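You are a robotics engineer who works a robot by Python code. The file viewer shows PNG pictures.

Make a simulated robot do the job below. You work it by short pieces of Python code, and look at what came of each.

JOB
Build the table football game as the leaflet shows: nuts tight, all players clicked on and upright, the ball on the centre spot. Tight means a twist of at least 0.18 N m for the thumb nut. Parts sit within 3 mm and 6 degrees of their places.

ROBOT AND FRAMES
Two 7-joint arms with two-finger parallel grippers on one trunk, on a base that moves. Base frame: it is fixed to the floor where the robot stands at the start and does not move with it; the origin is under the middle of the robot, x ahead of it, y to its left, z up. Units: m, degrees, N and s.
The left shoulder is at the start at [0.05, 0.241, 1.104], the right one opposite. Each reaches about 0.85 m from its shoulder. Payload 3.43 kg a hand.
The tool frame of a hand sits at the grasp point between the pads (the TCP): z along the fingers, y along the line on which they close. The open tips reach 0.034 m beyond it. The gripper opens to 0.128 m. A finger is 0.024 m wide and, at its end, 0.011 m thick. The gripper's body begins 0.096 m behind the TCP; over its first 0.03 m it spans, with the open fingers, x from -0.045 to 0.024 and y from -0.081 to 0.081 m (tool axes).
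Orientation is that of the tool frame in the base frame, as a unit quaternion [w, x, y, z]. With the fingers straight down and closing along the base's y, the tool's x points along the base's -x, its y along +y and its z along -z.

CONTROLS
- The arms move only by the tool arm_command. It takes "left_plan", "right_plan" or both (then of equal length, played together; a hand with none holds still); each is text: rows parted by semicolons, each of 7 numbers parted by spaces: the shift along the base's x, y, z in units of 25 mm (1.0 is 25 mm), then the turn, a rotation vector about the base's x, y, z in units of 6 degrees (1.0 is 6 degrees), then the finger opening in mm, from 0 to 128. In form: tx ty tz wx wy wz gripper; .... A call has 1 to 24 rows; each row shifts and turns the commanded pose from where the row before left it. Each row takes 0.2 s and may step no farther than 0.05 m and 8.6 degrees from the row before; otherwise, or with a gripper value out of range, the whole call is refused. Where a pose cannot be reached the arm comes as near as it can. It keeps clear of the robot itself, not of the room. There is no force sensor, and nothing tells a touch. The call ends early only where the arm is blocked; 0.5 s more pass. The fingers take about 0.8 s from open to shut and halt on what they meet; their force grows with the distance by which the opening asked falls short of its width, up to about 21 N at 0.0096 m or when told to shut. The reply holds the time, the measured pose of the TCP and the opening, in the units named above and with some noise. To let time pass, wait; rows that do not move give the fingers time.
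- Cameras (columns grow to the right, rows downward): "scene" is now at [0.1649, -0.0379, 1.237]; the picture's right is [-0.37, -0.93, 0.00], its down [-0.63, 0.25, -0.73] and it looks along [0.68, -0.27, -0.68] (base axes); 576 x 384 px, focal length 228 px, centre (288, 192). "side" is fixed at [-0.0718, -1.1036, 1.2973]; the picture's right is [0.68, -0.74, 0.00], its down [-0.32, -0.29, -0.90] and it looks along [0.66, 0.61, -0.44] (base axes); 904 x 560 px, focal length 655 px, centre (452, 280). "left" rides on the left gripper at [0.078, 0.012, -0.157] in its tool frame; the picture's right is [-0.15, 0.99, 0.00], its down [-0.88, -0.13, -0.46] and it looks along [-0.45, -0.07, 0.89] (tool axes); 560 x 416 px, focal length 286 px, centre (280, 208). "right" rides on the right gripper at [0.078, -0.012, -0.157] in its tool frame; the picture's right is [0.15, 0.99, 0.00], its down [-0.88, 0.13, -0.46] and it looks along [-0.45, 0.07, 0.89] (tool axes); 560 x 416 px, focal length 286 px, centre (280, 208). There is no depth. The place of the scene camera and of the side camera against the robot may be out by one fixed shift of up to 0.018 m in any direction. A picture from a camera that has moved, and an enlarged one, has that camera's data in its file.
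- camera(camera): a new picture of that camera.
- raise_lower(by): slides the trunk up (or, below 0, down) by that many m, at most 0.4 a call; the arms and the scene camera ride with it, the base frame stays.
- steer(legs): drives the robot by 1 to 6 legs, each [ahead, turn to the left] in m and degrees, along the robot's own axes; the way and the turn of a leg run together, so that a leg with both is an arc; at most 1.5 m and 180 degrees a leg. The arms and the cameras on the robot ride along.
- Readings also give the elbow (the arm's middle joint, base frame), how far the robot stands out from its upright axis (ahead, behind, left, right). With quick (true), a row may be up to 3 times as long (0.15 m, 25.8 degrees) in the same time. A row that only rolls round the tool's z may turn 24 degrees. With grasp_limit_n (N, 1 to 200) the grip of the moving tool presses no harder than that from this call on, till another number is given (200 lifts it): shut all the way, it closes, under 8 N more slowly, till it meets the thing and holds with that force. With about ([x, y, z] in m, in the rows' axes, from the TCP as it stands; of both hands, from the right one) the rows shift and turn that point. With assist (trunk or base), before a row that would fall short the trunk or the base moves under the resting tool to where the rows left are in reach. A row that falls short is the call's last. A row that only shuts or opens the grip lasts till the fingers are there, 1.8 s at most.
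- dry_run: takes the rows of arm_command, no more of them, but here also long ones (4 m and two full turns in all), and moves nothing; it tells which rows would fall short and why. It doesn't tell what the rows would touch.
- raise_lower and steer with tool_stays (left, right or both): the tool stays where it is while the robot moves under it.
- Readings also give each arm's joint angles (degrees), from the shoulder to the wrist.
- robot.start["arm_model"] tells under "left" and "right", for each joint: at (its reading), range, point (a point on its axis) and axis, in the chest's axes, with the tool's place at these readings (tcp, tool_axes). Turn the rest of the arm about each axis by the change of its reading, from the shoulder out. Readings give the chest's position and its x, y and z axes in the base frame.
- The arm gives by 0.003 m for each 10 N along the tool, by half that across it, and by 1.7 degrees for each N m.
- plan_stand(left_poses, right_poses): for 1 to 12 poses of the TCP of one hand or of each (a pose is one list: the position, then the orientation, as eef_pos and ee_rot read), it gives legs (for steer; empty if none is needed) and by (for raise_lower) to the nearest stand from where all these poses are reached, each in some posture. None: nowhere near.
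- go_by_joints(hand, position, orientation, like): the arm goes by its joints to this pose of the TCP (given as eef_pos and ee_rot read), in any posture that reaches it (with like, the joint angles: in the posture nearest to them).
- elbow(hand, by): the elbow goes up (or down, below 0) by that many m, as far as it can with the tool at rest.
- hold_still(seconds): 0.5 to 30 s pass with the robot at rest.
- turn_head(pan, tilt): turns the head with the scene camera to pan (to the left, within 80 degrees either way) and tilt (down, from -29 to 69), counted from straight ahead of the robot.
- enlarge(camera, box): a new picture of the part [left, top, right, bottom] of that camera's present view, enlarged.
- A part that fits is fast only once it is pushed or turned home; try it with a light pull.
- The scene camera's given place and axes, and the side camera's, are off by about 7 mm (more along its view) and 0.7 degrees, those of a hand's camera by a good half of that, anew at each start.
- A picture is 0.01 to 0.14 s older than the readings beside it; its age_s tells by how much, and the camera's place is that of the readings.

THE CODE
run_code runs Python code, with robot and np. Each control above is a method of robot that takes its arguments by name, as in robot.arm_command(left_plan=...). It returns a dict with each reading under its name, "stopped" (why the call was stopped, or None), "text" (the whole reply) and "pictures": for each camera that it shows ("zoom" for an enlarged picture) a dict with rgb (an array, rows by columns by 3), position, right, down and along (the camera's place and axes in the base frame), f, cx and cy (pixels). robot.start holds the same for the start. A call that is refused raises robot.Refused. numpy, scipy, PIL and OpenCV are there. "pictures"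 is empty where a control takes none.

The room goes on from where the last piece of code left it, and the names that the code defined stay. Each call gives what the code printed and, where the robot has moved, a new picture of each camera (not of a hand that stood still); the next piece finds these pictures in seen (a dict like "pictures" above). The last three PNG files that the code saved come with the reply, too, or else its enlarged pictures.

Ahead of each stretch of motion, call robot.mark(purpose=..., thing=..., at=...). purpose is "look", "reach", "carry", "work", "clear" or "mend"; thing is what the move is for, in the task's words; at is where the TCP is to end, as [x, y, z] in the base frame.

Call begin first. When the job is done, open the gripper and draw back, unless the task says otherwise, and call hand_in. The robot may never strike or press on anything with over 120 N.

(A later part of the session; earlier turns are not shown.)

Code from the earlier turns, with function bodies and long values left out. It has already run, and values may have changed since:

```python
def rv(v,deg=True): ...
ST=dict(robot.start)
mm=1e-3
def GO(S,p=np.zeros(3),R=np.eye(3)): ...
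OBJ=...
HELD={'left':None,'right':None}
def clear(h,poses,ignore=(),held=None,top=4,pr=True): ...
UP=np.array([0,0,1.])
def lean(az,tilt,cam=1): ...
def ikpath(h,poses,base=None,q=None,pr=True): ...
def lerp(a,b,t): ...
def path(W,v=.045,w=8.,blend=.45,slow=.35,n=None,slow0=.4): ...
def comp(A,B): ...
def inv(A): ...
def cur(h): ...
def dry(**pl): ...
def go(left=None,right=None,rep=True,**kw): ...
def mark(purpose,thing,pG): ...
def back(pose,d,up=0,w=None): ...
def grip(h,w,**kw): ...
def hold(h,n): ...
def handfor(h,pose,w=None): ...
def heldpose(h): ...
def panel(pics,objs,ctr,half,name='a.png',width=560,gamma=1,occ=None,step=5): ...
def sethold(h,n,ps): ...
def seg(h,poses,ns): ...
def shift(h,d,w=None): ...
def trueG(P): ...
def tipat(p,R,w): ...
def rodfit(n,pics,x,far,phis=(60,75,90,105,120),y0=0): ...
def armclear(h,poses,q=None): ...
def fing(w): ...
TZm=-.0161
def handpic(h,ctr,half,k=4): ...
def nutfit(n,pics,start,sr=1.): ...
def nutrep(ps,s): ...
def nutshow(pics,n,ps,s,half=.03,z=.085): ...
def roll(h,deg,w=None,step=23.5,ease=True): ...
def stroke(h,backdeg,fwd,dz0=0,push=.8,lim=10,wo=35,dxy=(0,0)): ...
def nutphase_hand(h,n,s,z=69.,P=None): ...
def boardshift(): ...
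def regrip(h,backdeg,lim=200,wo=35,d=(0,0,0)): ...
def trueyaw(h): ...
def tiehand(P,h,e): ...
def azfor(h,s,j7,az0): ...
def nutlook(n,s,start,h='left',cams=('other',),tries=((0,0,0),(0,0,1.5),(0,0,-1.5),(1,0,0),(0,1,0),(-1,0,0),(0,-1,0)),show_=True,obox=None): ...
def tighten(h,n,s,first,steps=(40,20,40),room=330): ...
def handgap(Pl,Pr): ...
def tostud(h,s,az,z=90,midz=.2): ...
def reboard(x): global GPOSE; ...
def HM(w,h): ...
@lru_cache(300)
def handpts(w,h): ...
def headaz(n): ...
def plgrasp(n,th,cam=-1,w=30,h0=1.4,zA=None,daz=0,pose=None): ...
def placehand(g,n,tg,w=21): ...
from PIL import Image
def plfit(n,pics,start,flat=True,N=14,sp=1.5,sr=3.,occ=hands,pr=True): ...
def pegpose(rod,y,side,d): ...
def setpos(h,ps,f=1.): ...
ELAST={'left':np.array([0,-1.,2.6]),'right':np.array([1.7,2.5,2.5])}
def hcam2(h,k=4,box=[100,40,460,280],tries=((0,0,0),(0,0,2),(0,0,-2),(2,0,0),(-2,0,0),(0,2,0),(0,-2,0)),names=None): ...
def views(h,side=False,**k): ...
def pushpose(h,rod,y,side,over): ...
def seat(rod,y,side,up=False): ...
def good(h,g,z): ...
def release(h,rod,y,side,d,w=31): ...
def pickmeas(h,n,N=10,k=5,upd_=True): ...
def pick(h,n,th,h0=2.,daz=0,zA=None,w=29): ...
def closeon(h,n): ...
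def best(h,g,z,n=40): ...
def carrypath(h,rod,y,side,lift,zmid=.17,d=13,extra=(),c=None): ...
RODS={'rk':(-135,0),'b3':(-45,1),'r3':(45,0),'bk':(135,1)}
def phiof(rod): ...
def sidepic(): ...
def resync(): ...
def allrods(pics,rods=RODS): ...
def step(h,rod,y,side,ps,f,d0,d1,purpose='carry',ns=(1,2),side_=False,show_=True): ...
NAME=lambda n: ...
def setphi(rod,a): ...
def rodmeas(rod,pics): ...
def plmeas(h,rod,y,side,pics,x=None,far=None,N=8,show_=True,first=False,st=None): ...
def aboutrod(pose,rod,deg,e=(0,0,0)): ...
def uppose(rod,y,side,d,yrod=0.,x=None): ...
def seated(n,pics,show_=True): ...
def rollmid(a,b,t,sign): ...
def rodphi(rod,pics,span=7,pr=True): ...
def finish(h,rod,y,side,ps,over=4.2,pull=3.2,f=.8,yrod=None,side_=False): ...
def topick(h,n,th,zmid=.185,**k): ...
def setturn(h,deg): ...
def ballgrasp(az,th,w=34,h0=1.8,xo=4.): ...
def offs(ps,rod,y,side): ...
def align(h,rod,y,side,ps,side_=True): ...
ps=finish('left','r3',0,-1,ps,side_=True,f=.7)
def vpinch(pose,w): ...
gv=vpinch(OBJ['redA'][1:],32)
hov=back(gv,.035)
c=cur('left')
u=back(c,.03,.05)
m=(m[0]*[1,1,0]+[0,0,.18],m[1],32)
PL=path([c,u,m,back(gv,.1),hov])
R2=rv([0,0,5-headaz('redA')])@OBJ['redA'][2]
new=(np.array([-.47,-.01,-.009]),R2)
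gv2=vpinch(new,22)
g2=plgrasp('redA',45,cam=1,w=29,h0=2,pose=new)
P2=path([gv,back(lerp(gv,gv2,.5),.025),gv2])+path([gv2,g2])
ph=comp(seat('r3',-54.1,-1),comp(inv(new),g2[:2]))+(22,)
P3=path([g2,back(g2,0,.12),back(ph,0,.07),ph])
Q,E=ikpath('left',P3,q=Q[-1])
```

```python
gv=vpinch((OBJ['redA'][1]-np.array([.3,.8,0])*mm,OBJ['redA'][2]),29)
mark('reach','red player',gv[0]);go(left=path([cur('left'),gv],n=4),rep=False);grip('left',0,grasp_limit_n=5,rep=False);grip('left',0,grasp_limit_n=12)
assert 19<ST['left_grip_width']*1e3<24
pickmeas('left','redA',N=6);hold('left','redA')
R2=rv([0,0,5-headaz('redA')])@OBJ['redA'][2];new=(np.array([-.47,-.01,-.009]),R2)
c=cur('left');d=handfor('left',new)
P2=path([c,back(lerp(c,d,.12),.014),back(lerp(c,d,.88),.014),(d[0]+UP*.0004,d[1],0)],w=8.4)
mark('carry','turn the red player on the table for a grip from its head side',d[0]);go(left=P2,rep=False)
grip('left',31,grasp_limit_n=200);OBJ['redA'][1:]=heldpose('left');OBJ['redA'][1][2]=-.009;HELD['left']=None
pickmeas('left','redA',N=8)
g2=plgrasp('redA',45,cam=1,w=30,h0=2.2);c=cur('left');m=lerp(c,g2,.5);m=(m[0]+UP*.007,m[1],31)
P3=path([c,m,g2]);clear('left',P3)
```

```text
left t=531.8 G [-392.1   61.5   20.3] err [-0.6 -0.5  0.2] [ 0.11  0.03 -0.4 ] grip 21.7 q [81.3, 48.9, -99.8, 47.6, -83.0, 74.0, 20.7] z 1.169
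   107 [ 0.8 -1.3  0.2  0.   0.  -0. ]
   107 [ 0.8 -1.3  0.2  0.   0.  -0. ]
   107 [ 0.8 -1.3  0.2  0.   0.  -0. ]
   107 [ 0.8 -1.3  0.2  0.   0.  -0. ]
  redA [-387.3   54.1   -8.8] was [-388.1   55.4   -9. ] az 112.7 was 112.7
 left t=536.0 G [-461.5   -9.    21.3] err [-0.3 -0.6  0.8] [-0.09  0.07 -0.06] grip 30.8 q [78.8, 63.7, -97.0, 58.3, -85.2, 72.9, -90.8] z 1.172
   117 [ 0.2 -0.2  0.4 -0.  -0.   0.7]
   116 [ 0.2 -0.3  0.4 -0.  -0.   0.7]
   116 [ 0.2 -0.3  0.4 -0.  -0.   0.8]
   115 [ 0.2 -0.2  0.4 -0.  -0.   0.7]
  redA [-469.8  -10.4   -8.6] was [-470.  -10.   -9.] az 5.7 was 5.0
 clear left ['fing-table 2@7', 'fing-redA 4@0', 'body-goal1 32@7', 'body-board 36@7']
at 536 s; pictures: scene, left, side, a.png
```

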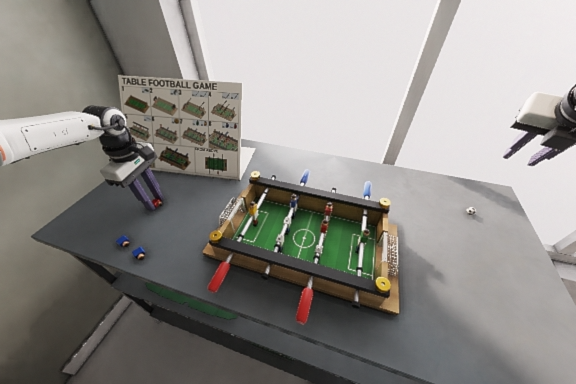

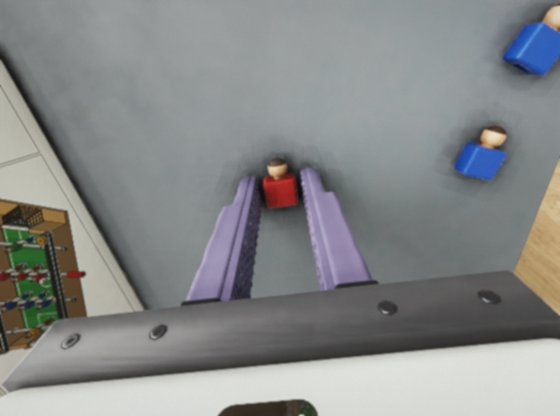

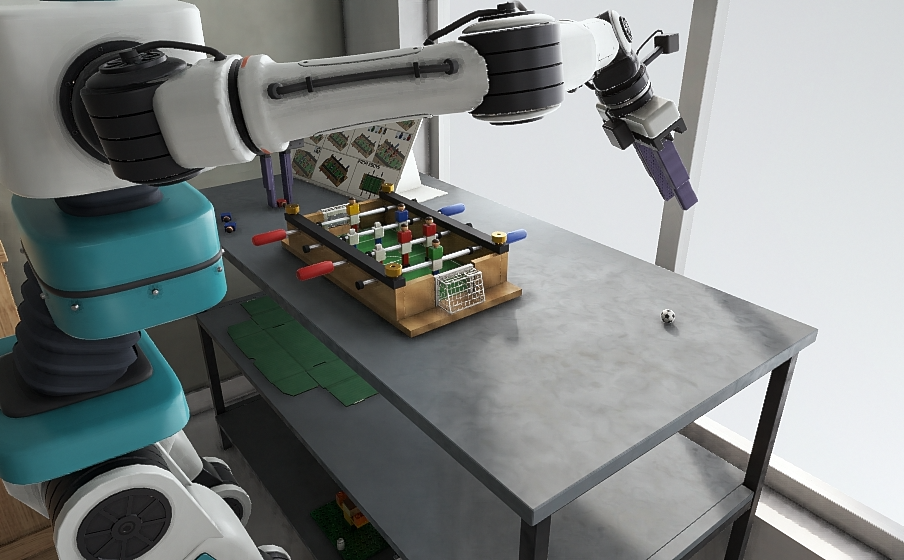

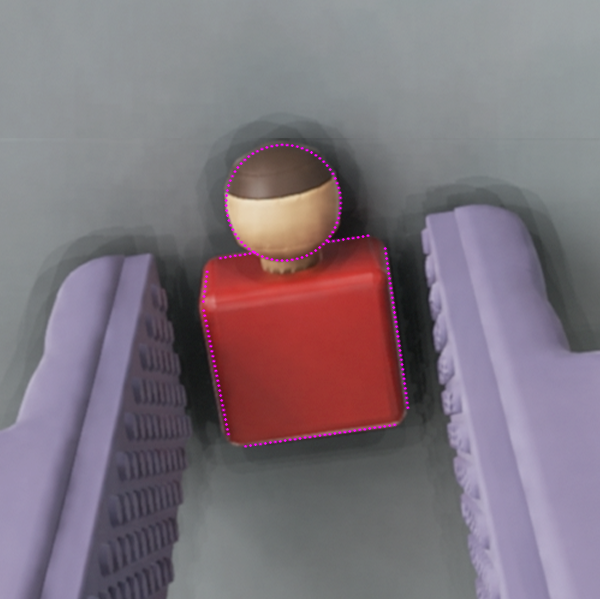

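```python
m=(m[0],m[1],36);P3=path([c,m,g2])
mark('reach','red player',g2[0]);go(left=P3)
Ph=handpic('left',OBJ['redA'][1]+OBJ['redA'][2][:,2]*.015,.04,5);ps=plfit('redA',[Ph],OBJ['redA'][1:],N=8,sp=2.)
panel([Ph],[GO(OBJ['redA'][0],*ps)],ps[0]+ps[1][:,2]*.015,.035,width=600,gamma=.8,name='b.png')
assert abs((ps[0]-OBJ['redA'][1])[1])<.003
grip('left',0,grasp_limit_n=5,rep=False);grip('left',0,grasp_limit_n=200);hold('left','redA');print((HELD['left'][1]*1e3).round(1))
PL=carrypath('left','r3',-54.1,-1,.12,zmid=.19,d=13);print(len(PL));ikpath('left',PL);clear('left',PL[3:-1]);armclear('left',PL);dry(left=PL)
```

```text
left t=538.1 G [-443.3   -7.7   19.5] err [-2.1 -0.2  0.8] [-0.24  0.33 -0.17] grip 34.4 q [84.4, 49.9, -117.0, 75.9, -123.0, 87.3, -47.2] z 1.166
   86 [ 4.5  0.9 -0.2  0.   0.  -1. ]
   56 [ 0.6  0.7  0.1 -0.  -0.  -0.5]
   49 [ 0.7  1.   0.2  0.  -0.  -4.2]
   40 [ 1.7  0.4 -0.1 -0.  -0.  -6.3]
 left t=540.1 G [-443.3   -7.8   19.4] err [-2.  -0.3  0.7] [-0.15  0.27 -0.2 ] grip 21.3 q [84.4, 49.9, -116.9, 75.9, -123.0, 87.3, -47.2] z 1.166
[-0.8  0.  39.8]
16
 ik left maxerr 0.0@2 end [ 69.  52. -82. 105. -71.  51. -51.] min j4 79 j7 -54..-43 j6 51..102
 clear left ['fing-r3 19@11', 'held-r3 24@11', 'fing-redC 28@11', 'fing-rail2 31@11']
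 arm clear (np.float64(0.14608625312472218), 'rail1', 15)
 dry: every row is in reach
at 540 s; pictures: scene, left, side, b.png
```

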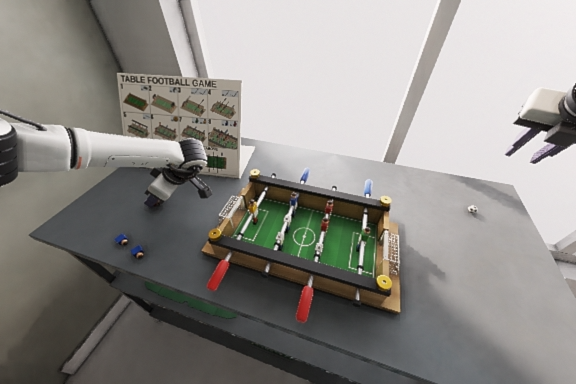

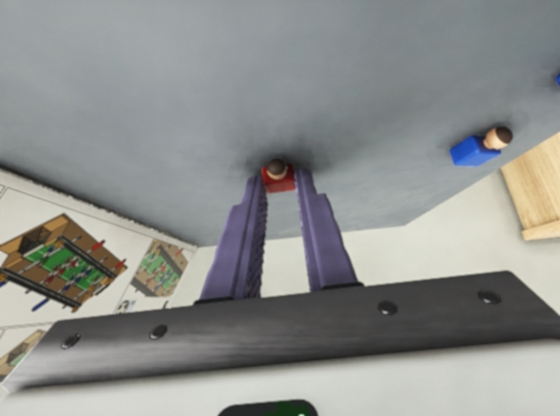

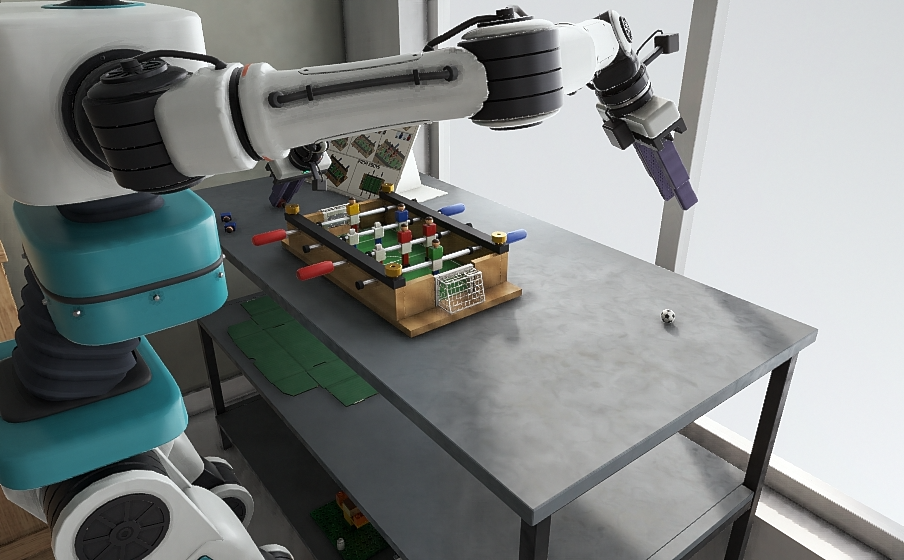

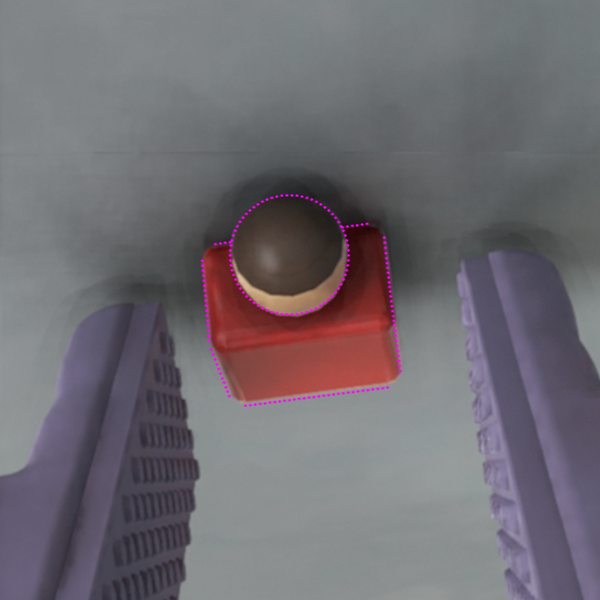

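```python
p,R=heldpose('left');sethold('left','redA',(p+np.array([2.5,.5,-.5])*mm,R))
PL=carrypath('left','r3',-54.1,-1,.12,zmid=.19,d=13)
mark('carry','red player to the red three-player rod',PL[-1][0]);go(left=PL)
ELAST['left']=np.array([-.5,-2,1.5])
pics=views('left',side=True);ps=plmeas('left','r3',-54.1,-1,pics,first=True,N=12)
t=trueG(pics[1]);ih=comp(inv(t),ps);print('true in hand',(ih[0]*1e3).round(1),'tip plane to rod axis %.1f'%((ih[0]-ih[1][:,2]*.0065)[2]*1e3-34))
```

```text
left t=543.7 G [ 17.3 -56.3  94.5] err [ 0.6 -2.  -1.3] [ 0.31 -0.01 -0.19] grip 21.3 q [74.1, 52.5, -89.0, 105.4, -68.3, 47.7, -52.1] z 1.163
 locate scene [-6.08 -0.38  0.65] [0.045 0.042 0.053] [1853, 1853, 1854]
 locate left [ 2.27 -0.1   1.9 ] [-0.013  0.304 -0.008] [897, 894, 896, 896, 657, 897, 894]
 locate side [-0.35 -0.74  0.36] [ 0.001  0.009 -0.007] [2281]
 rod r3 dx,y,dz,phi [ 0.25  0.19 -0.08 90.83] [(908, 91)]
 phi r3 92.5 each [93.1 90.6] contrast [12. 27.]
 true-cmd [-0.9 -0.2 -0.7] [-0.03 -0.16 -0.13]
 vs seat: across 1.85, along rod -1.39, above 9.56; turn [ 0.1  0.8 -0.6]
true in hand [ 1.   0.7 42. ] tip plane to rod axis 12.7
at 544 s; pictures: scene, left, side, a.png
```

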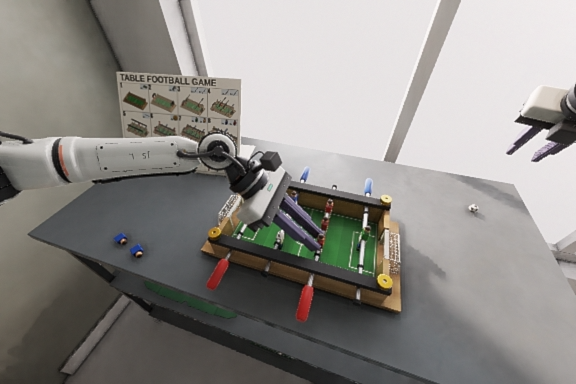

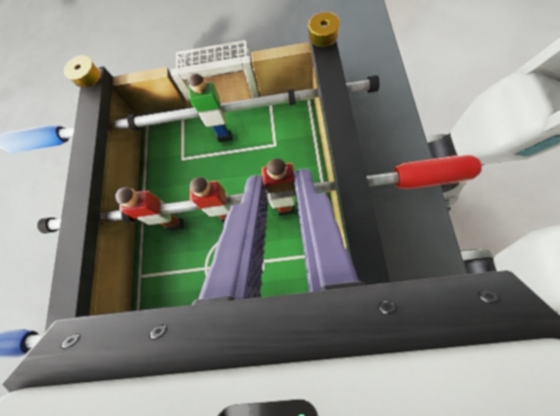

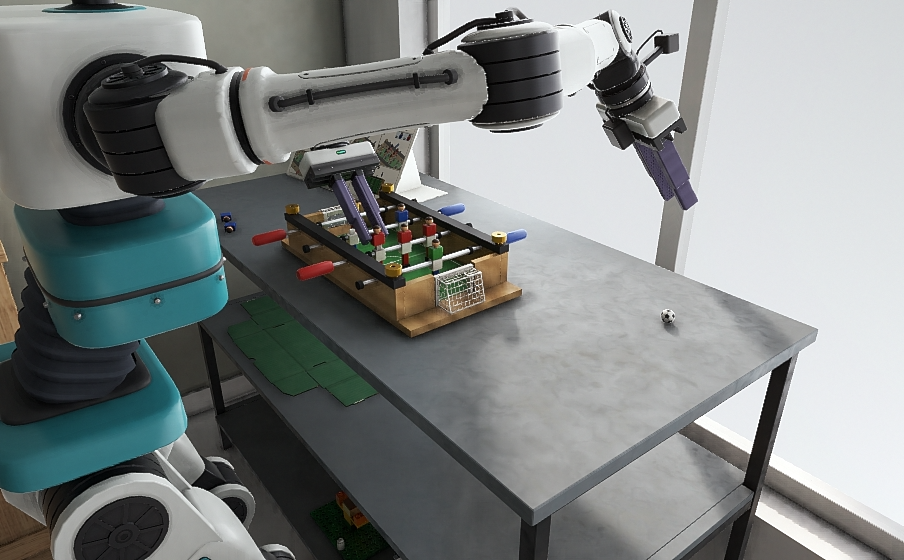

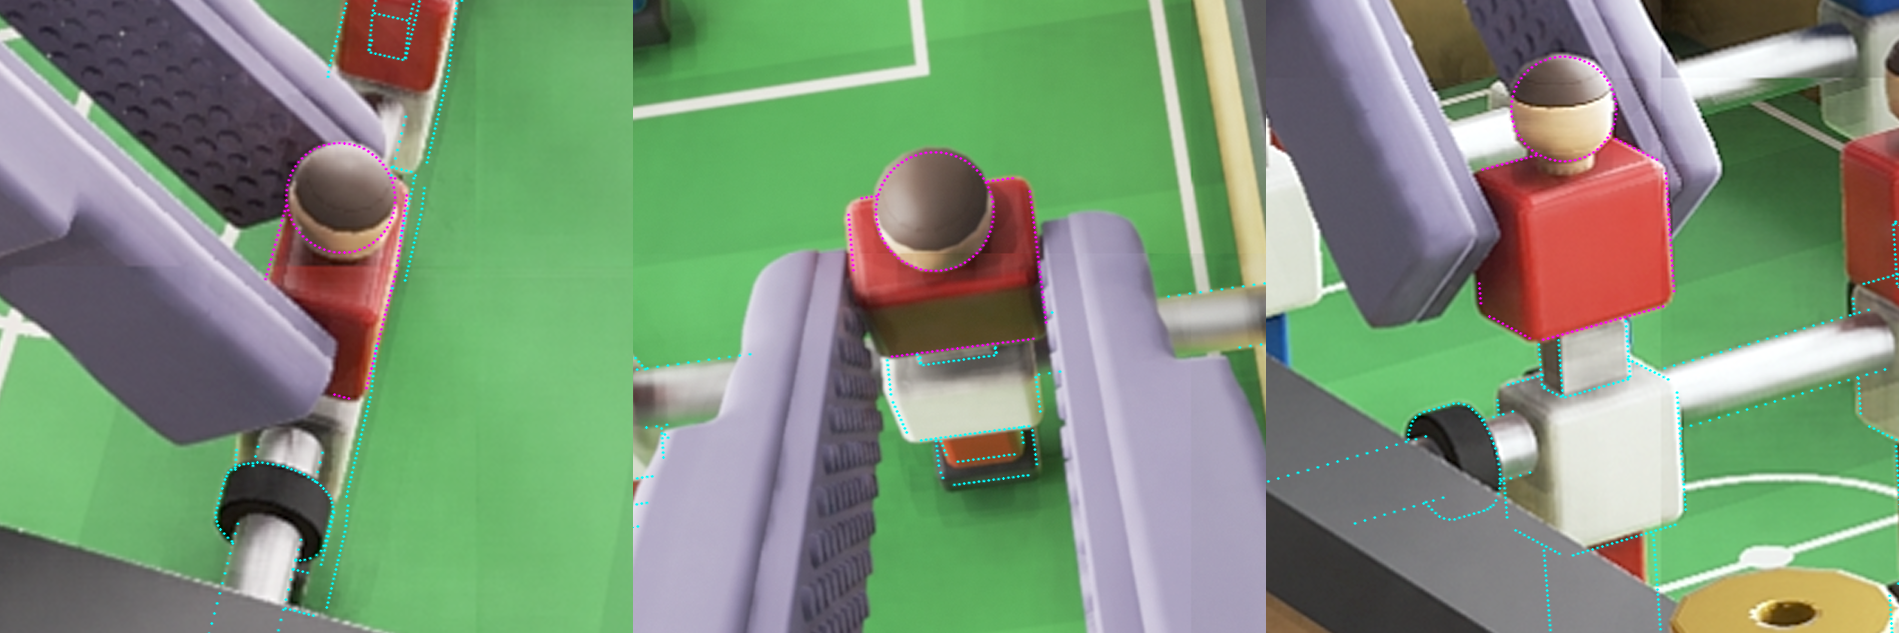

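```python
def rodmeas(rod,pics):
    ph=phiof(rod);v=rodfit(rod,pics,*RODS[rod],phis=(ph,),y0=OBJ[rod][1][1]*1e3);setphi(rod,ph)
    E=[rodphi(rod,[P],pr=False) for P in pics if P['cam']!='side'];a=np.median(E+[v[3]]);print('  phi',np.round(E,1),'-> %.1f'%a);setphi(rod,a)
setphi('r3',90.4);ps=plmeas('left','r3',-54.1,-1,pics,st=ps,show_=False)
o=offs(ps,'r3',-54.1,-1)
ps=step('left','r3',-54.1,-1,(ps[0]+np.array([-.2,.4,0])*mm,ps[1]),1.,9.7,9.5,ns=(1,1),side_=True)
o=offs(ps,'r3',-54.1,-1);assert np.abs(o[:2]).max()<1.1,o
ps=step('left','r3',-54.1,-1,ps,.8,8.9,3.5,purpose='work',ns=(1,2),side_=True)
```

```text
rod r3 dx,y,dz,phi [ 0.25  0.2  -0.09 90.84] [(911, 91)]
  phi [92.9 90.9] -> 90.9
 true-cmd [-0.9 -0.2 -0.7] [-0.03 -0.16 -0.13]
 vs seat: across 1.38, along rod -1.40, above 9.61; turn [ 0.1 -0.7 -0.8]
 left t=544.3 G [ 15.  -53.5  97.4] err [-0.2 -0.1  2.1] [-0.02  0.01 -0.08] grip 21.3 q [73.7, 52.6, -88.5, 104.7, -67.0, 48.1, -53.3] z 1.163
 locate scene [-6.05 -0.42  0.81] [0.044 0.044 0.048] [1879, 1880, 1879]
 locate left [ 1.75 -0.04  1.05] [0.093 0.278 0.02 ] [929, 930, 929, 929, 929, 929, 927]
 locate side [-0.35 -0.76  0.34] [ 0.002  0.008 -0.007] [2282]
 rod r3 dx,y,dz,phi [ 0.22  0.21 -0.08 90.9 ] [(890, 91)]
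  phi [92.9 90.9] -> 90.9
 true-cmd [-1.3  0.5  0.3] [-0.36  0.04 -0.07]
 vs seat: across -0.34, along rod 0.15, above 10.38; turn [-0.3 -0.5 -0. ]
 left t=545.2 G [ 15.1 -52.9  89.2] err [-0.5  0.5  0.6] [0.09 0.06 0.06] grip 21.3 q [73.0, 52.5, -88.7, 104.3, -67.3, 47.6, -53.9] z 1.163
 locate scene [-6.1  -0.44  0.67] [0.046 0.042 0.051] [1859, 1859, 1860]
 locate left [ 1.61 -0.26  0.93] [ 0.008  0.319 -0.046] [913, 915, 912, 915, 913, 912, 915]
 locate side [-0.34 -0.75  0.34] [ 0.002  0.009 -0.007] [2281]
 rod r3 dx,y,dz,phi [ 0.04 -0.07 -0.07 93.47] [(863, 93)]
  phi [93.4 93.4] -> 93.4
 true-cmd [-1.5  0.5  1.2] [-0.34  0.09 -0.11]
 vs seat: across 0.28, along rod 0.29, above 4.50; turn [-0.2  1.7 -1.2]
at 545 s; pictures: scene, left, side, a.png
```

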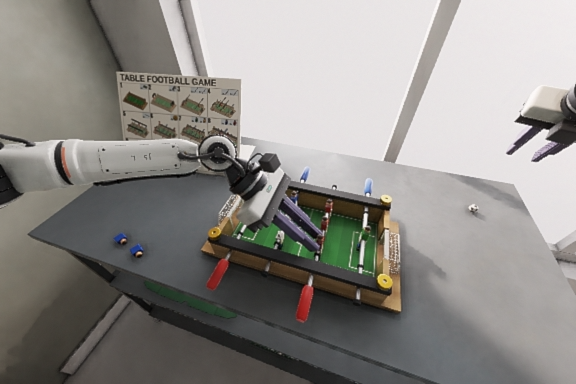

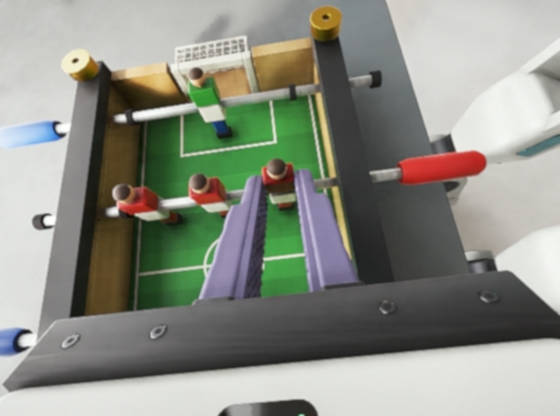

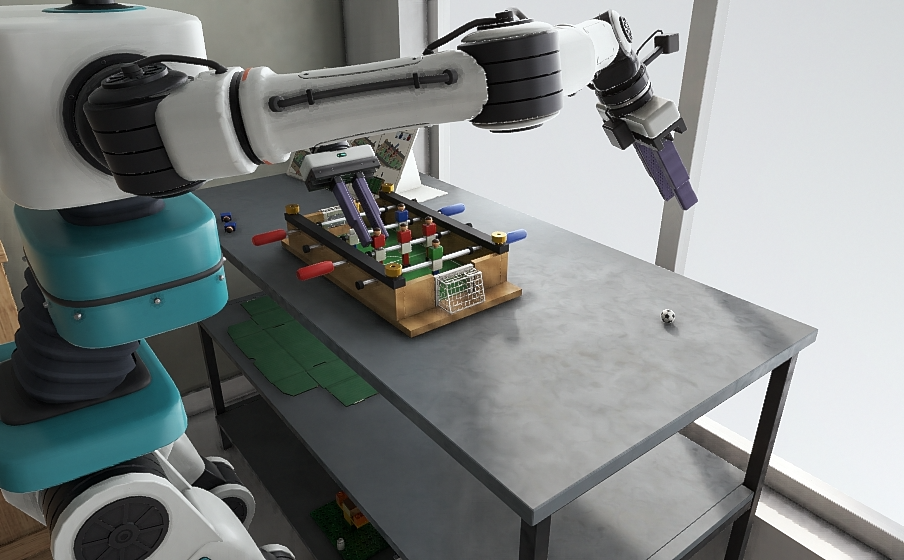

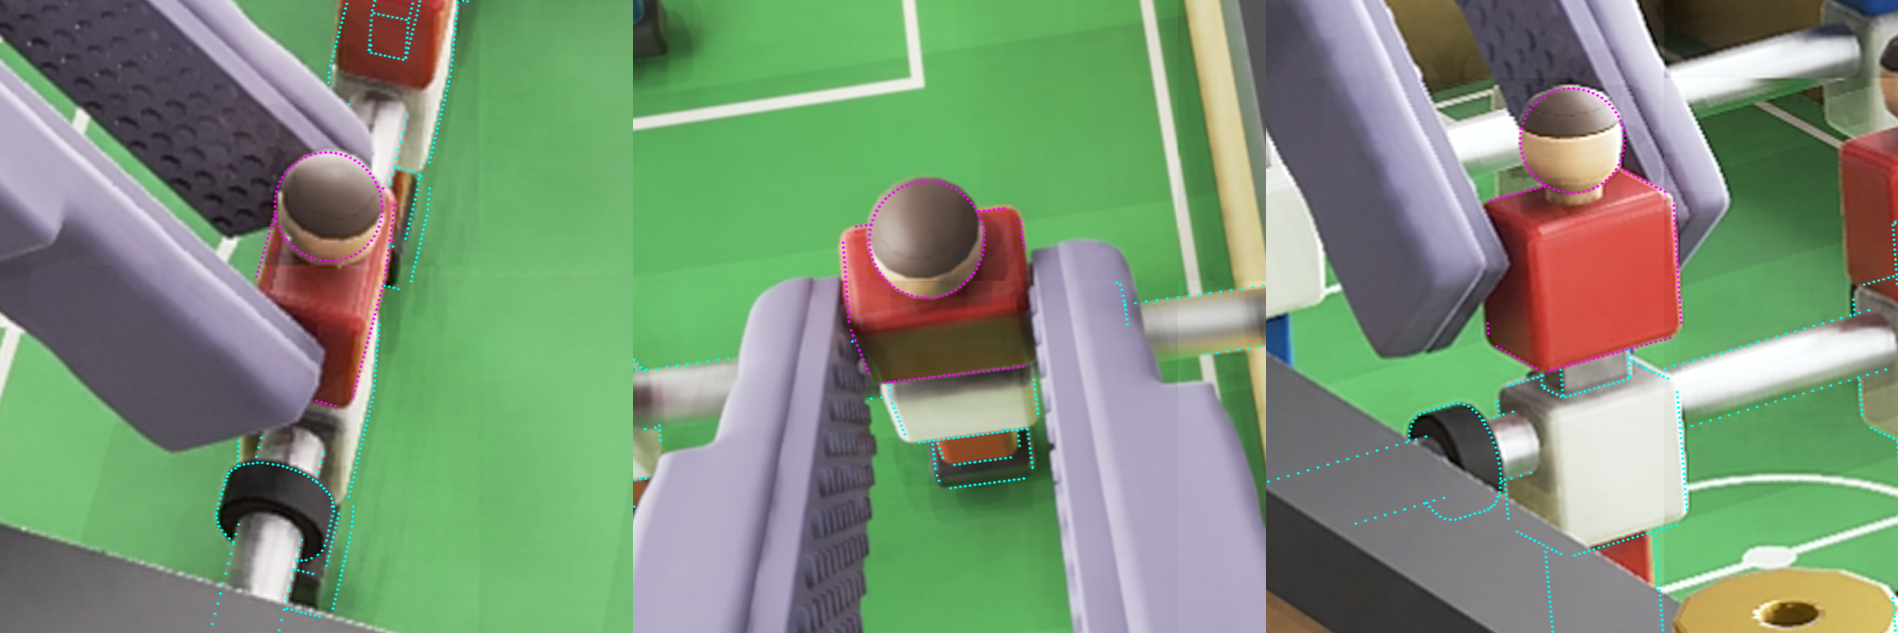

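```python
setpos('left',ps,.8);p,R=heldpose('left');sethold('left','redA',(p-np.array([.3,0,0])*mm,R))
ps=finish('left','r3',-54.1,-1,heldpose('left'),side_=True)
```

```text
left t=546.3 G [ 15.6 -54.9  85. ] err [-2.4 -1.2  4.4] [ 0.11 -0.33 -0.09] grip 21.3 q [72.8, 51.9, -89.0, 104.1, -68.1, 47.4, -53.5] z 1.163
 left t=548.1 G [ 15.5 -54.1  89.2] err [-0.5 -0.4  1.2] [ 0.08  0.03 -0.09] grip 21.3 q [73.4, 52.3, -88.9, 104.6, -68.4, 47.8, -52.6] z 1.162
 locate scene [-6.04 -0.43  0.72] [0.044 0.047 0.054] [1860, 1860, 1860]
 locate left [ 1.41 -0.26  1.63] [-0.078  0.282  0.011] [852, 848, 849, 850, 849, 852, 848]
 locate side [-0.31 -0.79  0.33] [ 0.002  0.008 -0.005] [2277]
 rod r3 dx,y,dz,phi [-0.47  0.12 -0.14 92.57] [(850, 93)]
  phi [97.  92.5] -> 92.6
 true-cmd [-2.2  1.   1.3] [-0.15 -0.05 -0.07]
 vs seat: across -0.05, along rod 0.44, above 3.49; turn [ 0.1  2.  -0.8]
at 548 s; pictures: scene, side, a.png
```

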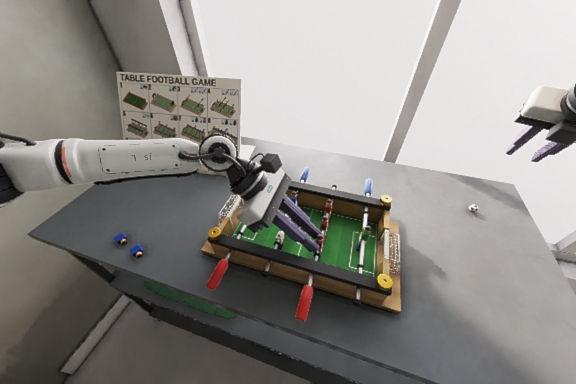

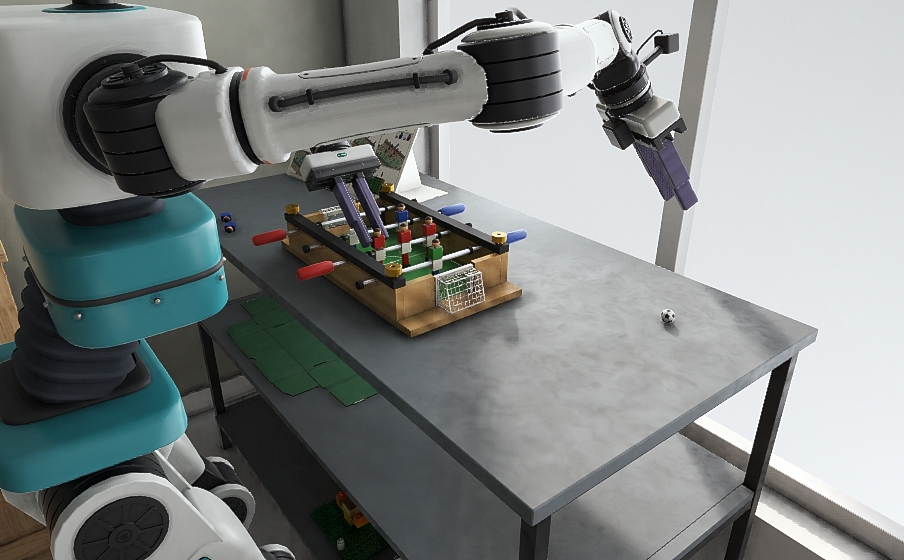

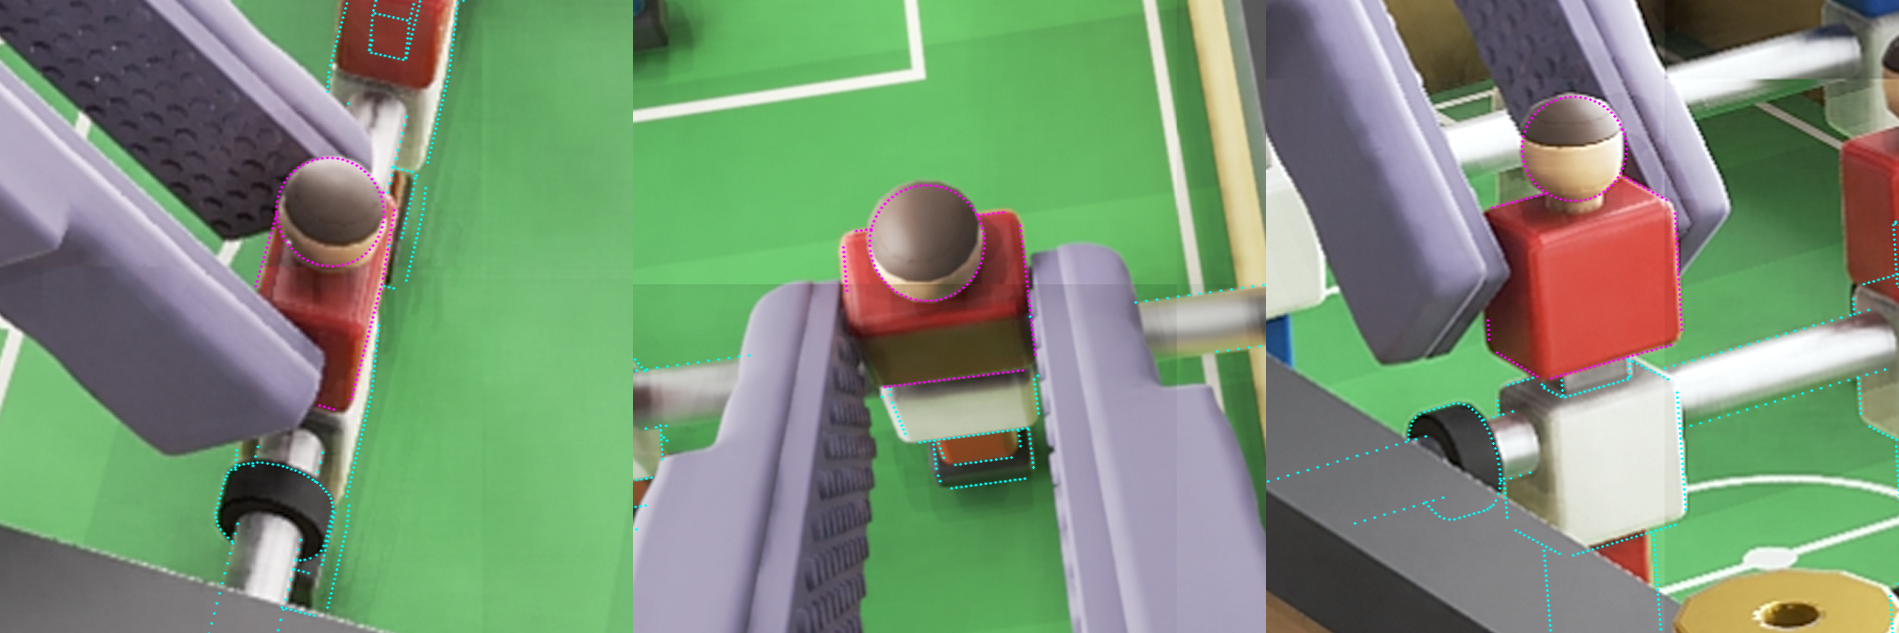

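```python
setpos('left',ps,1.)
b=handfor('left',uppose('r3',-54.1,-1,0,yrod=0,x=45.2));a=handfor('left',uppose('r3',-54.1,-1,2.2,yrod=0,x=45.2));c=(b[0]+np.array([1.7,0,-4.8])*mm,b[1],0)
mark('mend','click the red player on again',c[0]);go(left=seg('left',[a,b,c],[1,1,2]))
setphi('r3',91);ELAST['left']=np.array([-3.5,.8,5.8])
pics=views('left',side=True);ps=plmeas('left','r3',-54.1,-1,pics,st=pegpose('r3',-54.1,-1,0))
```

```text
left t=549.1 G [ 17.1 -54.3  84.8] err [-1.8 -0.1  4.9] [ 0.22 -0.29  0.05] grip 21.3 q [73.5, 52.0, -90.2, 104.3, -67.8, 46.5, -53.7] z 1.164
 locate scene [-5.97 -0.45  0.65] [0.052 0.048 0.054] [1825, 1824, 1826]
 locate left [ 2.11 -0.13  1.55] [ 0.06   0.202 -0.028] [830, 830, 830, 742, 828, 830, 827]
 locate side [-0.3  -0.8   0.34] [ 0.002  0.009 -0.004] [2273]
 rod r3 dx,y,dz,phi [ 0.46 -1.55 -0.1  90.36] [(840, 90)]
  phi [92.5 90.5] -> 90.5
 true-cmd [-3.3 -0.3  5.2] [-0.18 -0.21 -0.12]
 vs seat: across -0.51, along rod 0.61, above -0.80; turn [0.5 1.8 2.4]
at 549 s; pictures: scene, left, side, a.png
```

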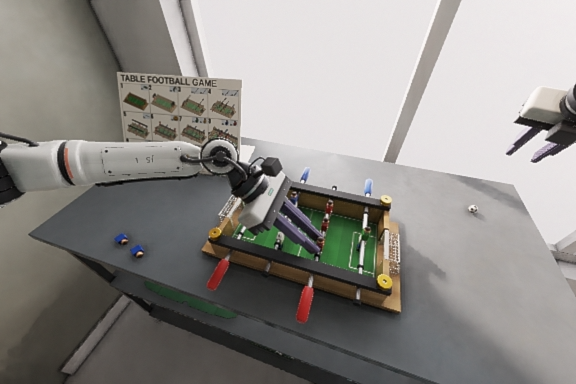

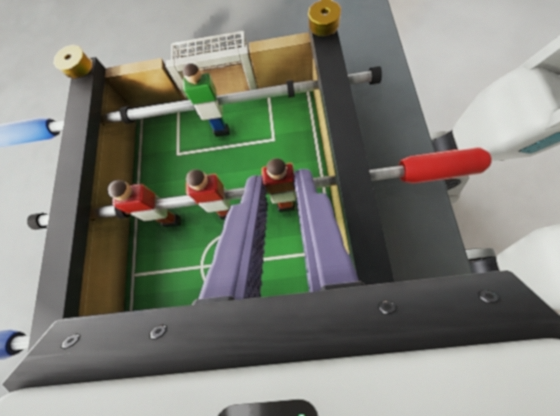

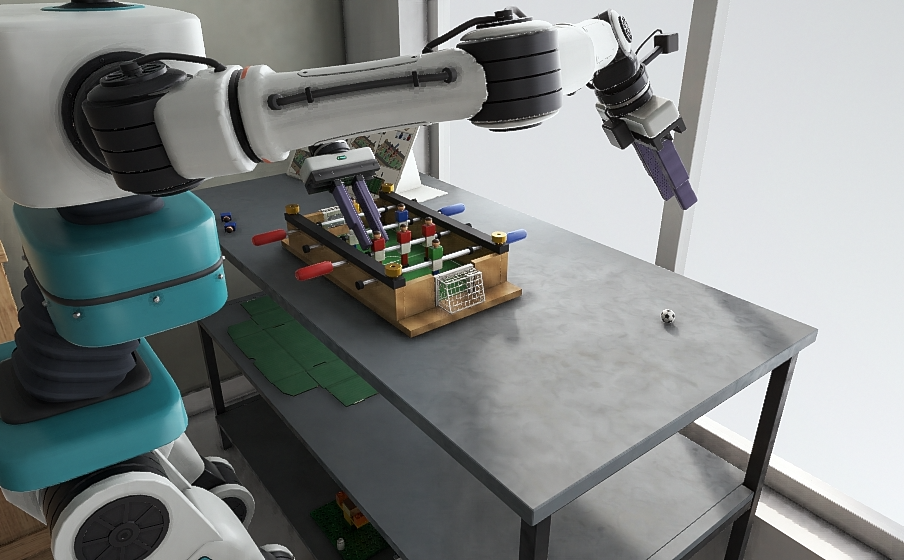

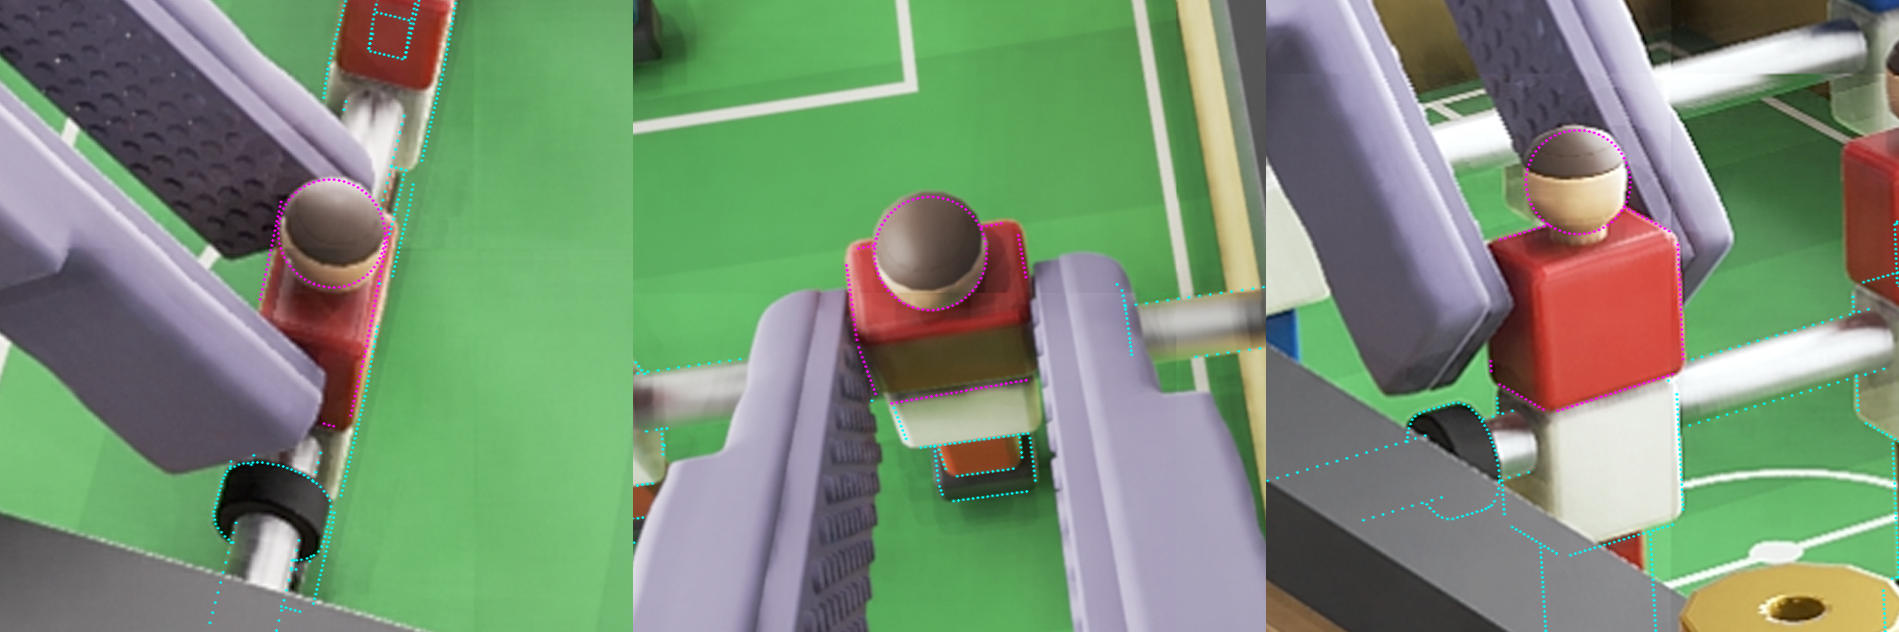

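```python
n0=shift('left',[-1.9,.5,3.95]);p1=(n0[0]+np.array([-.3,0,1.9])*mm,n0[1],0)
mark('work','light pull on the red player',p1[0]);go(left=seg('left',[n0,p1],[2,2]));ELAST['left']=np.array([-1.6,.5,0])
pics=views('left',side=True);ps=plmeas('left','r3',-54.1,-1,pics,st=pegpose('r3',-54.1,-1,-.3))
```

```text
left t=550.0 G [ 16.5 -54.   85.1] err [-0.2 -0.3 -0.7] [ 0.05 -0.   -0.02] grip 21.3 q [73.7, 52.1, -90.2, 104.5, -68.0, 46.8, -53.3] z 1.162
 locate scene [-6.13 -0.44  0.81] [0.047 0.042 0.051] [1842, 1842, 1842]
 locate left [ 0.22 -0.23  2.11] [-0.03   0.224 -0.153] [838, 839, 834, 823, 834, 834, 836]
 locate side [-0.29 -0.81  0.33] [ 0.003  0.009 -0.004] [2272]
 rod r3 dx,y,dz,phi [ 0.34 -1.56 -0.07 92.  ] [(836, 92)]
  phi [93. 92.] -> 92.0
 true-cmd [-1.7 -0.4 -0.4] [-0.27 -0.15 -0.14]
 vs seat: across -0.71, along rod 0.99, above -0.66; turn [0.5 3.1 2.1]
at 550 s; pictures: scene, side, a.png
```

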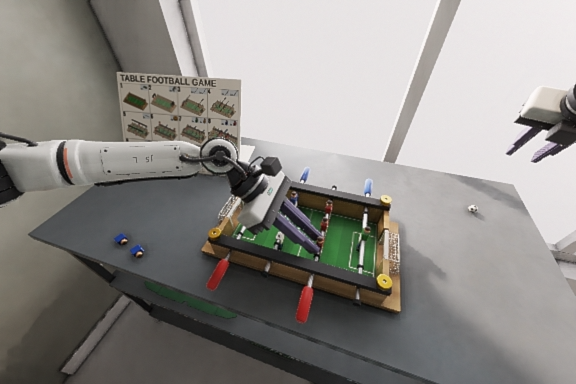

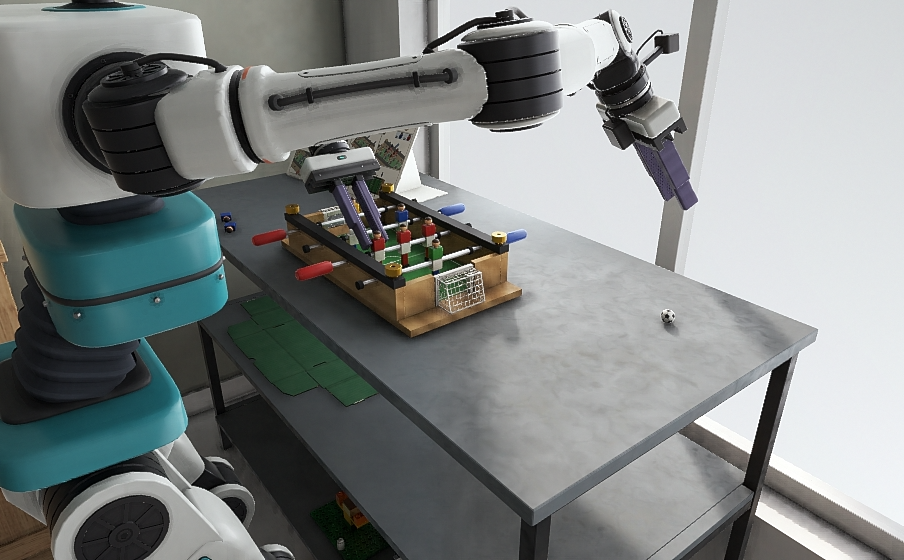

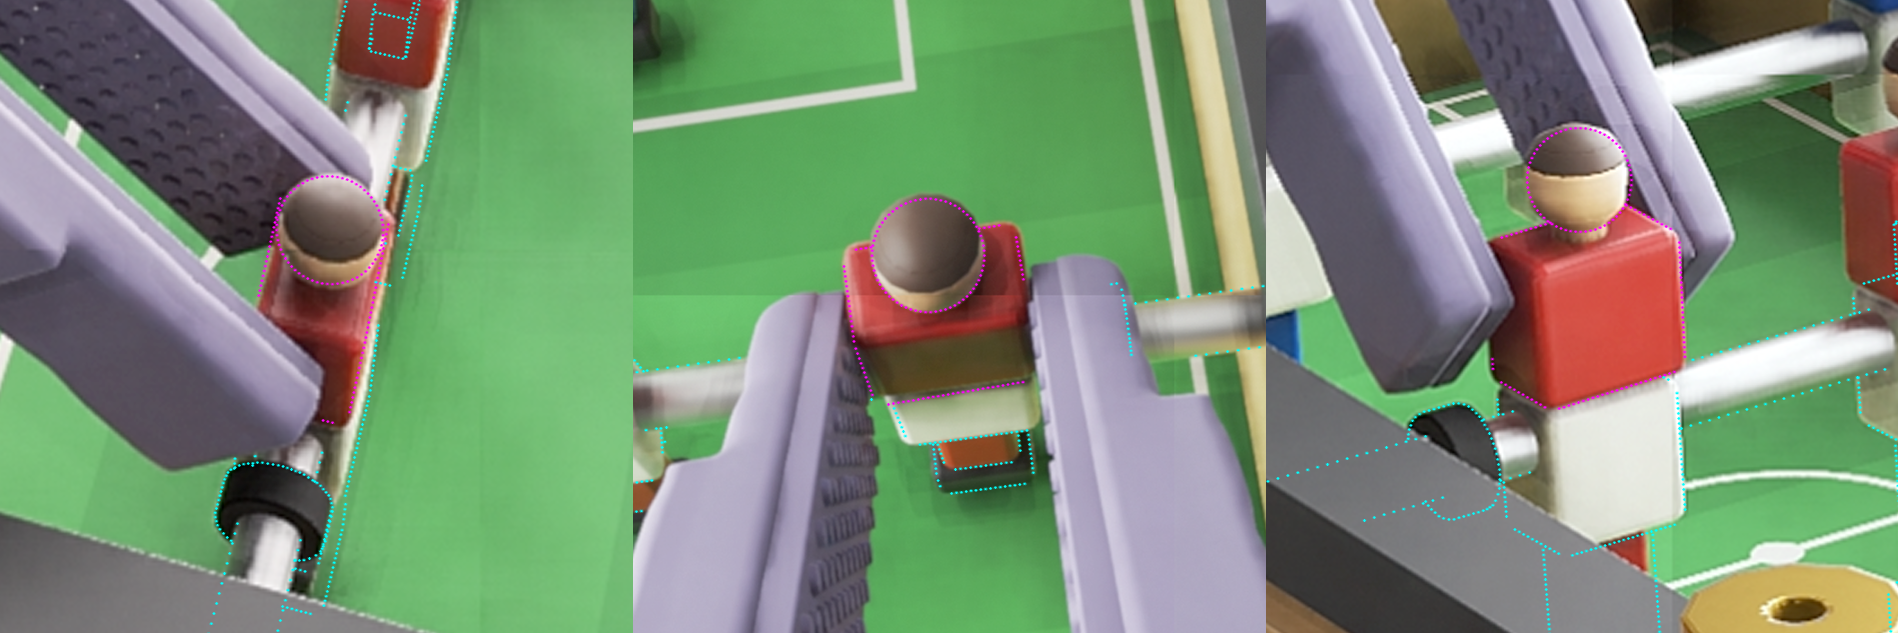

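```python
p1=shift('left',[0,.4,1.1])
mark('work','light pull on the red player',p1[0]);go(left=[p1]);ELAST['left']=np.array([-1.6,0,-.5])
pics=views('left',side=True);ps=plmeas('left','r3',-54.1,-1,pics,st=pegpose('r3',-54.1,-1,0))
```

```text
left t=551.1 G [ 15.6 -54.8  87.9] err [-1.2 -1.4  1. ] [ 0.23  0.04 -0.03] grip 21.3 q [74.0, 52.1, -90.1, 104.5, -68.0, 47.2, -53.1] z 1.163
 locate scene [-5.92 -0.39  0.73] [0.041 0.053 0.052] [1848, 1849, 1847]
 locate left [1.77 0.08 0.8 ] [-0.041  0.226 -0.061] [869, 870, 866, 870, 867, 870, 868]
 locate side [-0.31 -0.8   0.33] [ 0.002  0.008 -0.005] [2270]
 rod r3 dx,y,dz,phi [ 0.07 -0.71 -0.14 93.38] [(893, 93)]
  phi [93.5 93.5] -> 93.5
 true-cmd [-2.2 -0.1  0.6] [-0.21 -0.04 -0.12]
 vs seat: across -0.05, along rod 0.43, above 1.60; turn [-0.2  3.   0.1]
at 551 s; pictures: scene, side, a.png
```

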